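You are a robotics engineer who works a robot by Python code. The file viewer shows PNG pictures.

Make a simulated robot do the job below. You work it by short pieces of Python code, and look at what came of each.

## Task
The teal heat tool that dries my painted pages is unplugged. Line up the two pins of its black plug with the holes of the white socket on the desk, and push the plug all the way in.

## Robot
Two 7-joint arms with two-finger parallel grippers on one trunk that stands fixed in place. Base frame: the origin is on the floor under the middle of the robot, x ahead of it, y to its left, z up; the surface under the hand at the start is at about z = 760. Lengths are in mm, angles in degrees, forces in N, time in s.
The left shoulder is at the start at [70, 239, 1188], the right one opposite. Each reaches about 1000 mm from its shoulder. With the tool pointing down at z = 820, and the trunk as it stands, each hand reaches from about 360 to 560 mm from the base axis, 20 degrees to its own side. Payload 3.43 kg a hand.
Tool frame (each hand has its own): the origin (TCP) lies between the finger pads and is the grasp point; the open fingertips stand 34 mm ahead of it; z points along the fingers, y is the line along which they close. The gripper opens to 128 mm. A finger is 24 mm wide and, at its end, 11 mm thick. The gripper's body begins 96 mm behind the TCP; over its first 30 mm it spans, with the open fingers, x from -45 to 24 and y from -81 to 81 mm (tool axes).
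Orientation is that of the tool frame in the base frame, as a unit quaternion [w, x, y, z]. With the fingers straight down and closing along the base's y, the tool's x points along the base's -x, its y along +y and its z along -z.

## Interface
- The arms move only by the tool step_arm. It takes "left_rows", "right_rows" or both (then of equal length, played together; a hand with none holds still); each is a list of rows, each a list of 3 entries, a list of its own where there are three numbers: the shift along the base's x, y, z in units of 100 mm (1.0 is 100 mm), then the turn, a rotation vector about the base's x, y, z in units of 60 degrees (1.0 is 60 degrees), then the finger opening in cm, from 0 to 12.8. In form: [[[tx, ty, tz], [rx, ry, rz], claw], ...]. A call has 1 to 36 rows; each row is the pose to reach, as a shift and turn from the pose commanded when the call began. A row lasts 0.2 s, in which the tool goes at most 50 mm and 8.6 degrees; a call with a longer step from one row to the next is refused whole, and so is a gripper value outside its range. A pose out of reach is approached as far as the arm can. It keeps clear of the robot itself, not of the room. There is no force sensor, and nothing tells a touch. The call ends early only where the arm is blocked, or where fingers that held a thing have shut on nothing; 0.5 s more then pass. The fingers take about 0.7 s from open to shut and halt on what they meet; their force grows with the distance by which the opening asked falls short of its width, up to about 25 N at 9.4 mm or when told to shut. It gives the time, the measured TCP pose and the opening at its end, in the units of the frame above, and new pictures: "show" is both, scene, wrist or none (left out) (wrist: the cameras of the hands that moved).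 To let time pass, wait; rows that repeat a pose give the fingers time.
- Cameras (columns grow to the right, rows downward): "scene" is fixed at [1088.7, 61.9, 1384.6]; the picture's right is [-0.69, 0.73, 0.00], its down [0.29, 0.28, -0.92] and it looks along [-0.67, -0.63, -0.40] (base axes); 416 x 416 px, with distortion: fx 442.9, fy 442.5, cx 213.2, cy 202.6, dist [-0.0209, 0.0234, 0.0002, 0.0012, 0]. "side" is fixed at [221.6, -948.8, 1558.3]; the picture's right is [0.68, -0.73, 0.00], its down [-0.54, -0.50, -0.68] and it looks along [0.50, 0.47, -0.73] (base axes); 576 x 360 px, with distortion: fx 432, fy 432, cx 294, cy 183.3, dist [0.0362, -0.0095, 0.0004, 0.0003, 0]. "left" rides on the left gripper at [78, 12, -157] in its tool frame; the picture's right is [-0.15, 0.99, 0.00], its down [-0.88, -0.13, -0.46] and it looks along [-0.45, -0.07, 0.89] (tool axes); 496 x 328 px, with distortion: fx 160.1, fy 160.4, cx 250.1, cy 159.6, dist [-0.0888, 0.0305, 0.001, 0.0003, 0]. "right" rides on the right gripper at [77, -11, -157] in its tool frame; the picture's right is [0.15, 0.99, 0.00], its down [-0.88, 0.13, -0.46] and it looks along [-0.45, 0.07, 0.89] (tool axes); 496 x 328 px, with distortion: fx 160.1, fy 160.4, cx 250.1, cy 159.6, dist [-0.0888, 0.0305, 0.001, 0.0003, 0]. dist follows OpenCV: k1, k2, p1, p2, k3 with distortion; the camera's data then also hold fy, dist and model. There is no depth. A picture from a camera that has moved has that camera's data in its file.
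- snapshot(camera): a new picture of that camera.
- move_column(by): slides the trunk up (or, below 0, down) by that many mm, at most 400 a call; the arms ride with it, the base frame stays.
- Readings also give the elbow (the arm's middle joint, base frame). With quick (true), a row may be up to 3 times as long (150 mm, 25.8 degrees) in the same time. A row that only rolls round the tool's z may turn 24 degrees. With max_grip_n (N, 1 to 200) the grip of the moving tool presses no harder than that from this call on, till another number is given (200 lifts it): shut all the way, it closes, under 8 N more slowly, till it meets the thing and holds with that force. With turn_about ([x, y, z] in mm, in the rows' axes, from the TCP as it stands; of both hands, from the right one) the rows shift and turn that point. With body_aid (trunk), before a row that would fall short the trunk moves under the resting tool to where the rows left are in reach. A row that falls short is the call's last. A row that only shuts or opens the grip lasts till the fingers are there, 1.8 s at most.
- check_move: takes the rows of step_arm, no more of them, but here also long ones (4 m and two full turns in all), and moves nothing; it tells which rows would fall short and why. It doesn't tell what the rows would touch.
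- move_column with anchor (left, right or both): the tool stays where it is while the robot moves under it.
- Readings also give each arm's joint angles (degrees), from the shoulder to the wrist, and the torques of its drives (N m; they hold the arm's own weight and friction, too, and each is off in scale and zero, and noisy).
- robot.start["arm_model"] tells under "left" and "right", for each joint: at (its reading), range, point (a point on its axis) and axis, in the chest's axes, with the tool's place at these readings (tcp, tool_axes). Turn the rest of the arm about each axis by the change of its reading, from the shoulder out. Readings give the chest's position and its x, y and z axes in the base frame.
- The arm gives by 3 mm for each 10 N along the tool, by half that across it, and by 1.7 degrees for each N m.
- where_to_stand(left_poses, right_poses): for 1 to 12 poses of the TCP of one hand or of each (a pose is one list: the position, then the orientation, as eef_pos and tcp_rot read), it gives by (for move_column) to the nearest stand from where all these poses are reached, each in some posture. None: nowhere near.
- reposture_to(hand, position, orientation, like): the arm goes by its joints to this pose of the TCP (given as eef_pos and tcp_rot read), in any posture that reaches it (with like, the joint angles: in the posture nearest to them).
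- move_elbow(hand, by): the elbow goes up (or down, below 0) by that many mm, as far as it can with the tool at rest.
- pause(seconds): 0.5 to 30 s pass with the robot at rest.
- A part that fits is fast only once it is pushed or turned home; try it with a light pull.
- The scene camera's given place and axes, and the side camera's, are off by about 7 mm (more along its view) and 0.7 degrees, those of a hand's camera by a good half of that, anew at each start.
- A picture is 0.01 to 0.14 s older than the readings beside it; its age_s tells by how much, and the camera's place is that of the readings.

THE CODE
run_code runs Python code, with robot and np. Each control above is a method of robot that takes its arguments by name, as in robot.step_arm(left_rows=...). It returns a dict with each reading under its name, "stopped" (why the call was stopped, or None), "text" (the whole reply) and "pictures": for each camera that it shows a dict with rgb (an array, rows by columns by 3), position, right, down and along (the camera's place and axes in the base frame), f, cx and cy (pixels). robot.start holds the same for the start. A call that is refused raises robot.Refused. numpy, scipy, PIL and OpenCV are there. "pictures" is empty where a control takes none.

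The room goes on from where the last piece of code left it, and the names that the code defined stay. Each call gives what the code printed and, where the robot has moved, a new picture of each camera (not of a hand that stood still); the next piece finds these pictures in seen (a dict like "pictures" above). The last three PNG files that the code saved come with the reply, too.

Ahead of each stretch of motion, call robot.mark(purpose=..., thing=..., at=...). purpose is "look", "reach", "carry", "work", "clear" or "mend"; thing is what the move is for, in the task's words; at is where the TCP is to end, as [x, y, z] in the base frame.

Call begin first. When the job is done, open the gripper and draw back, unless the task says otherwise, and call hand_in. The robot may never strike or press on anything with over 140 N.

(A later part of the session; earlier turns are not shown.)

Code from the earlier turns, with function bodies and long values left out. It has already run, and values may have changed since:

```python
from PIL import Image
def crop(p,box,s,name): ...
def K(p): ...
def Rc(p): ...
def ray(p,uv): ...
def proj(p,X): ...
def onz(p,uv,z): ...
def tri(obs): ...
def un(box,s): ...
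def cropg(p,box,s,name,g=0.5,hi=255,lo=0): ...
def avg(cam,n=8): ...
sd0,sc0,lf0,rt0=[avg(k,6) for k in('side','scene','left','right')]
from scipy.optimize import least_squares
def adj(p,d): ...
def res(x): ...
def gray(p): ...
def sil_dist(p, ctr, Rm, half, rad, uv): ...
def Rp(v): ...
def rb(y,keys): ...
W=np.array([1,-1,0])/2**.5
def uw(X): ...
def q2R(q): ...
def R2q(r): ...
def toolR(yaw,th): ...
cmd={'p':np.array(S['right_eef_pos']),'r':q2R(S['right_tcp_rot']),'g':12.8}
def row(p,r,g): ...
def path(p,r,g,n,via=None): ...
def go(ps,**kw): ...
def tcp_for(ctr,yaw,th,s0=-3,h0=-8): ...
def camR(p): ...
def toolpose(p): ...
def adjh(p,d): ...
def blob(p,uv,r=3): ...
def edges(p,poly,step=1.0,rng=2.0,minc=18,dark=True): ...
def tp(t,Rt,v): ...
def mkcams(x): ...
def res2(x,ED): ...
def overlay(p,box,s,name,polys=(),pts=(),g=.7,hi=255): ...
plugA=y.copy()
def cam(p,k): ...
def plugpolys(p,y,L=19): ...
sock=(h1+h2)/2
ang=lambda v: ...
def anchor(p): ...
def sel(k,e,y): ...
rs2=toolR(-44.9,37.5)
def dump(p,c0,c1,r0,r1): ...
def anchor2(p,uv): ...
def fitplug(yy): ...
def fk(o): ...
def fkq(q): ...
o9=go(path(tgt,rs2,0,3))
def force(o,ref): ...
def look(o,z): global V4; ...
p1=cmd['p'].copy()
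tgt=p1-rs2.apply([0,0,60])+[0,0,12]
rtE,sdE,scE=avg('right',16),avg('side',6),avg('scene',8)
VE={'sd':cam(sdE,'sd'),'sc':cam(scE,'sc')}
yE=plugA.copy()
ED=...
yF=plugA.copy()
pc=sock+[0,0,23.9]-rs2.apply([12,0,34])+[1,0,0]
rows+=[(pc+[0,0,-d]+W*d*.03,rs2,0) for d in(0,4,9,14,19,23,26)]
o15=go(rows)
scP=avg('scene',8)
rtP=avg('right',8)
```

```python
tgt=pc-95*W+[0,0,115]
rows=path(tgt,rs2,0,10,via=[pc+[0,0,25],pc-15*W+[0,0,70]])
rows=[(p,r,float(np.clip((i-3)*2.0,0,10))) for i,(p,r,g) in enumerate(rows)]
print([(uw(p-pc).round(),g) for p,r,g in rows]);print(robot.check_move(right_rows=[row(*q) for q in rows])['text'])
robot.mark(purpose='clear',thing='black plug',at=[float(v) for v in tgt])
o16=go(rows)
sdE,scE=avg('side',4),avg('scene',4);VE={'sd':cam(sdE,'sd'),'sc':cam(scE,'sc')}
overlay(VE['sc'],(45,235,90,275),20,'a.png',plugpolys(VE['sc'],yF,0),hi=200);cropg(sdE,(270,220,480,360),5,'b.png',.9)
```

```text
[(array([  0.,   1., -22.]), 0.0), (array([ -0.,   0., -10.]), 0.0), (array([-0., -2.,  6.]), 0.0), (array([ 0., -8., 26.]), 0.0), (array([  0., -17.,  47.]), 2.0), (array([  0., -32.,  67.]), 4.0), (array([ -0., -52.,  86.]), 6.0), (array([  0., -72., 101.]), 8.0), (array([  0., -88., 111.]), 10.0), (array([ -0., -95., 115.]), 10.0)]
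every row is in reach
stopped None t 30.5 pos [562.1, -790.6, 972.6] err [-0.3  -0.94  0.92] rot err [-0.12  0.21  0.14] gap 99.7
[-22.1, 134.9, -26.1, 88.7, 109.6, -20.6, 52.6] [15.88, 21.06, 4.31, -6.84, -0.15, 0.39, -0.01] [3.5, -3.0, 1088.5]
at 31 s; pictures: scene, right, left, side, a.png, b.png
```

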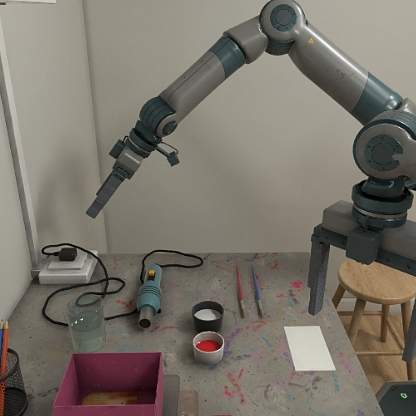

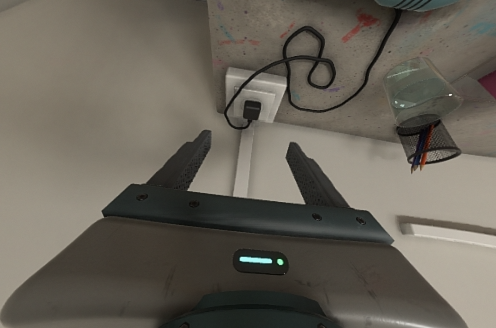

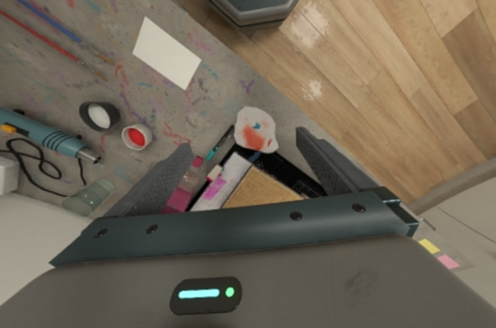

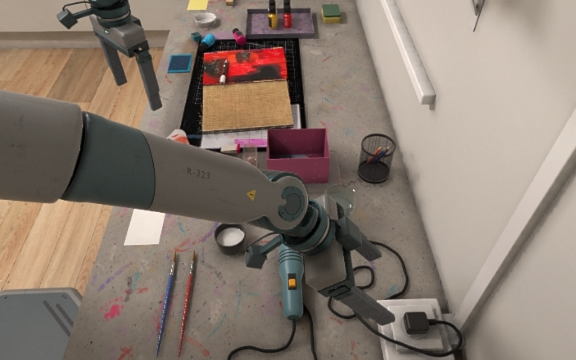

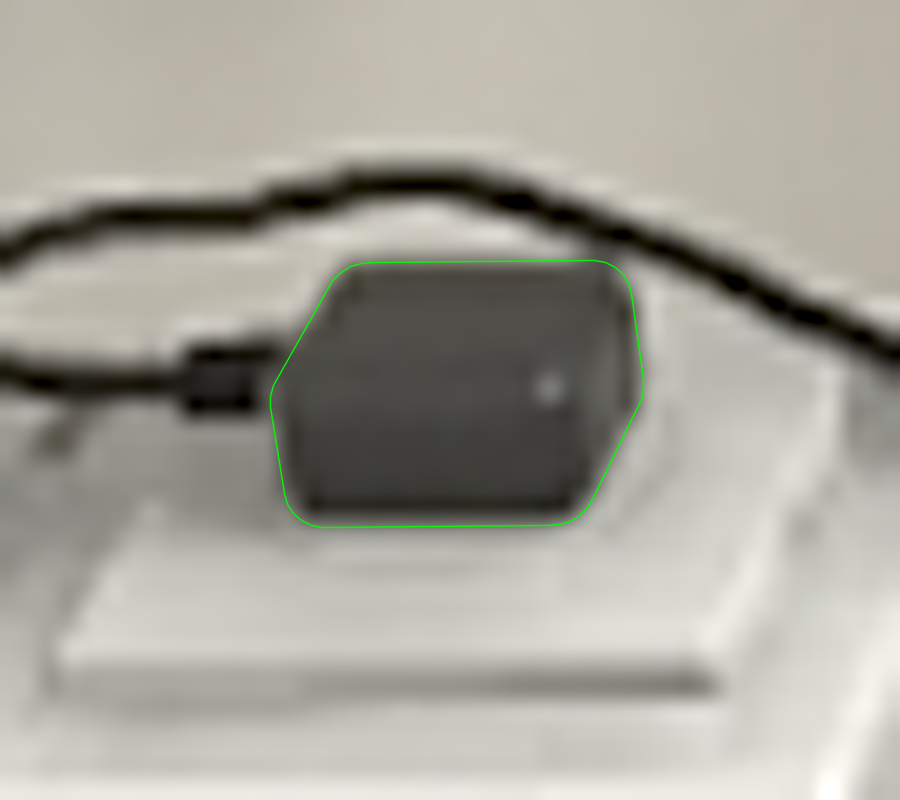

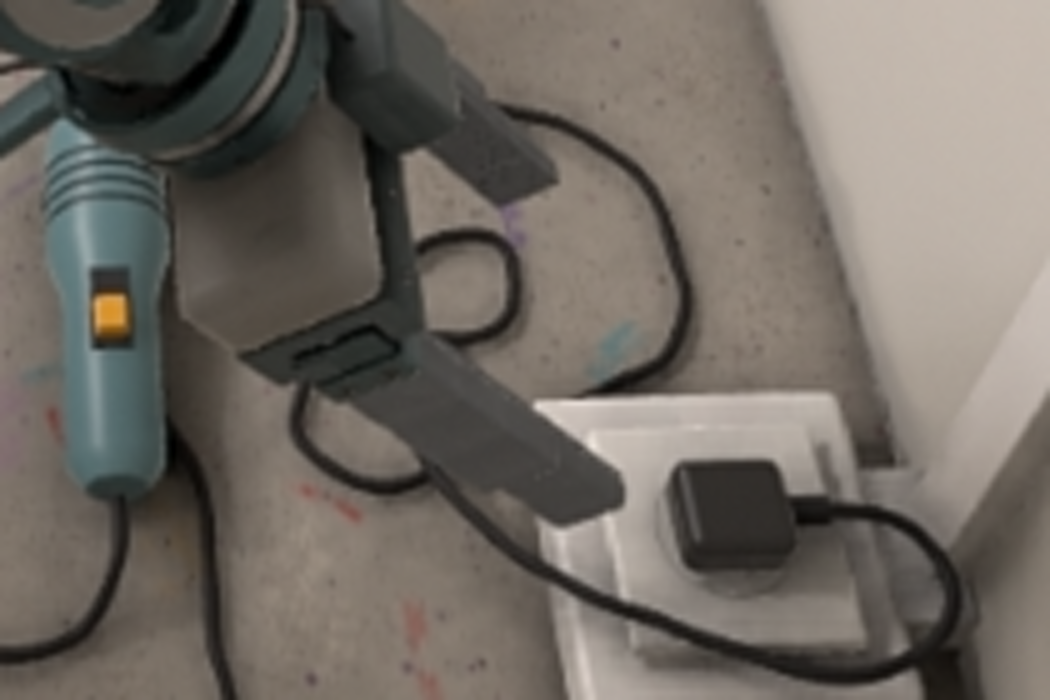

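Request:
hand_in()

```text
Handed in.
```

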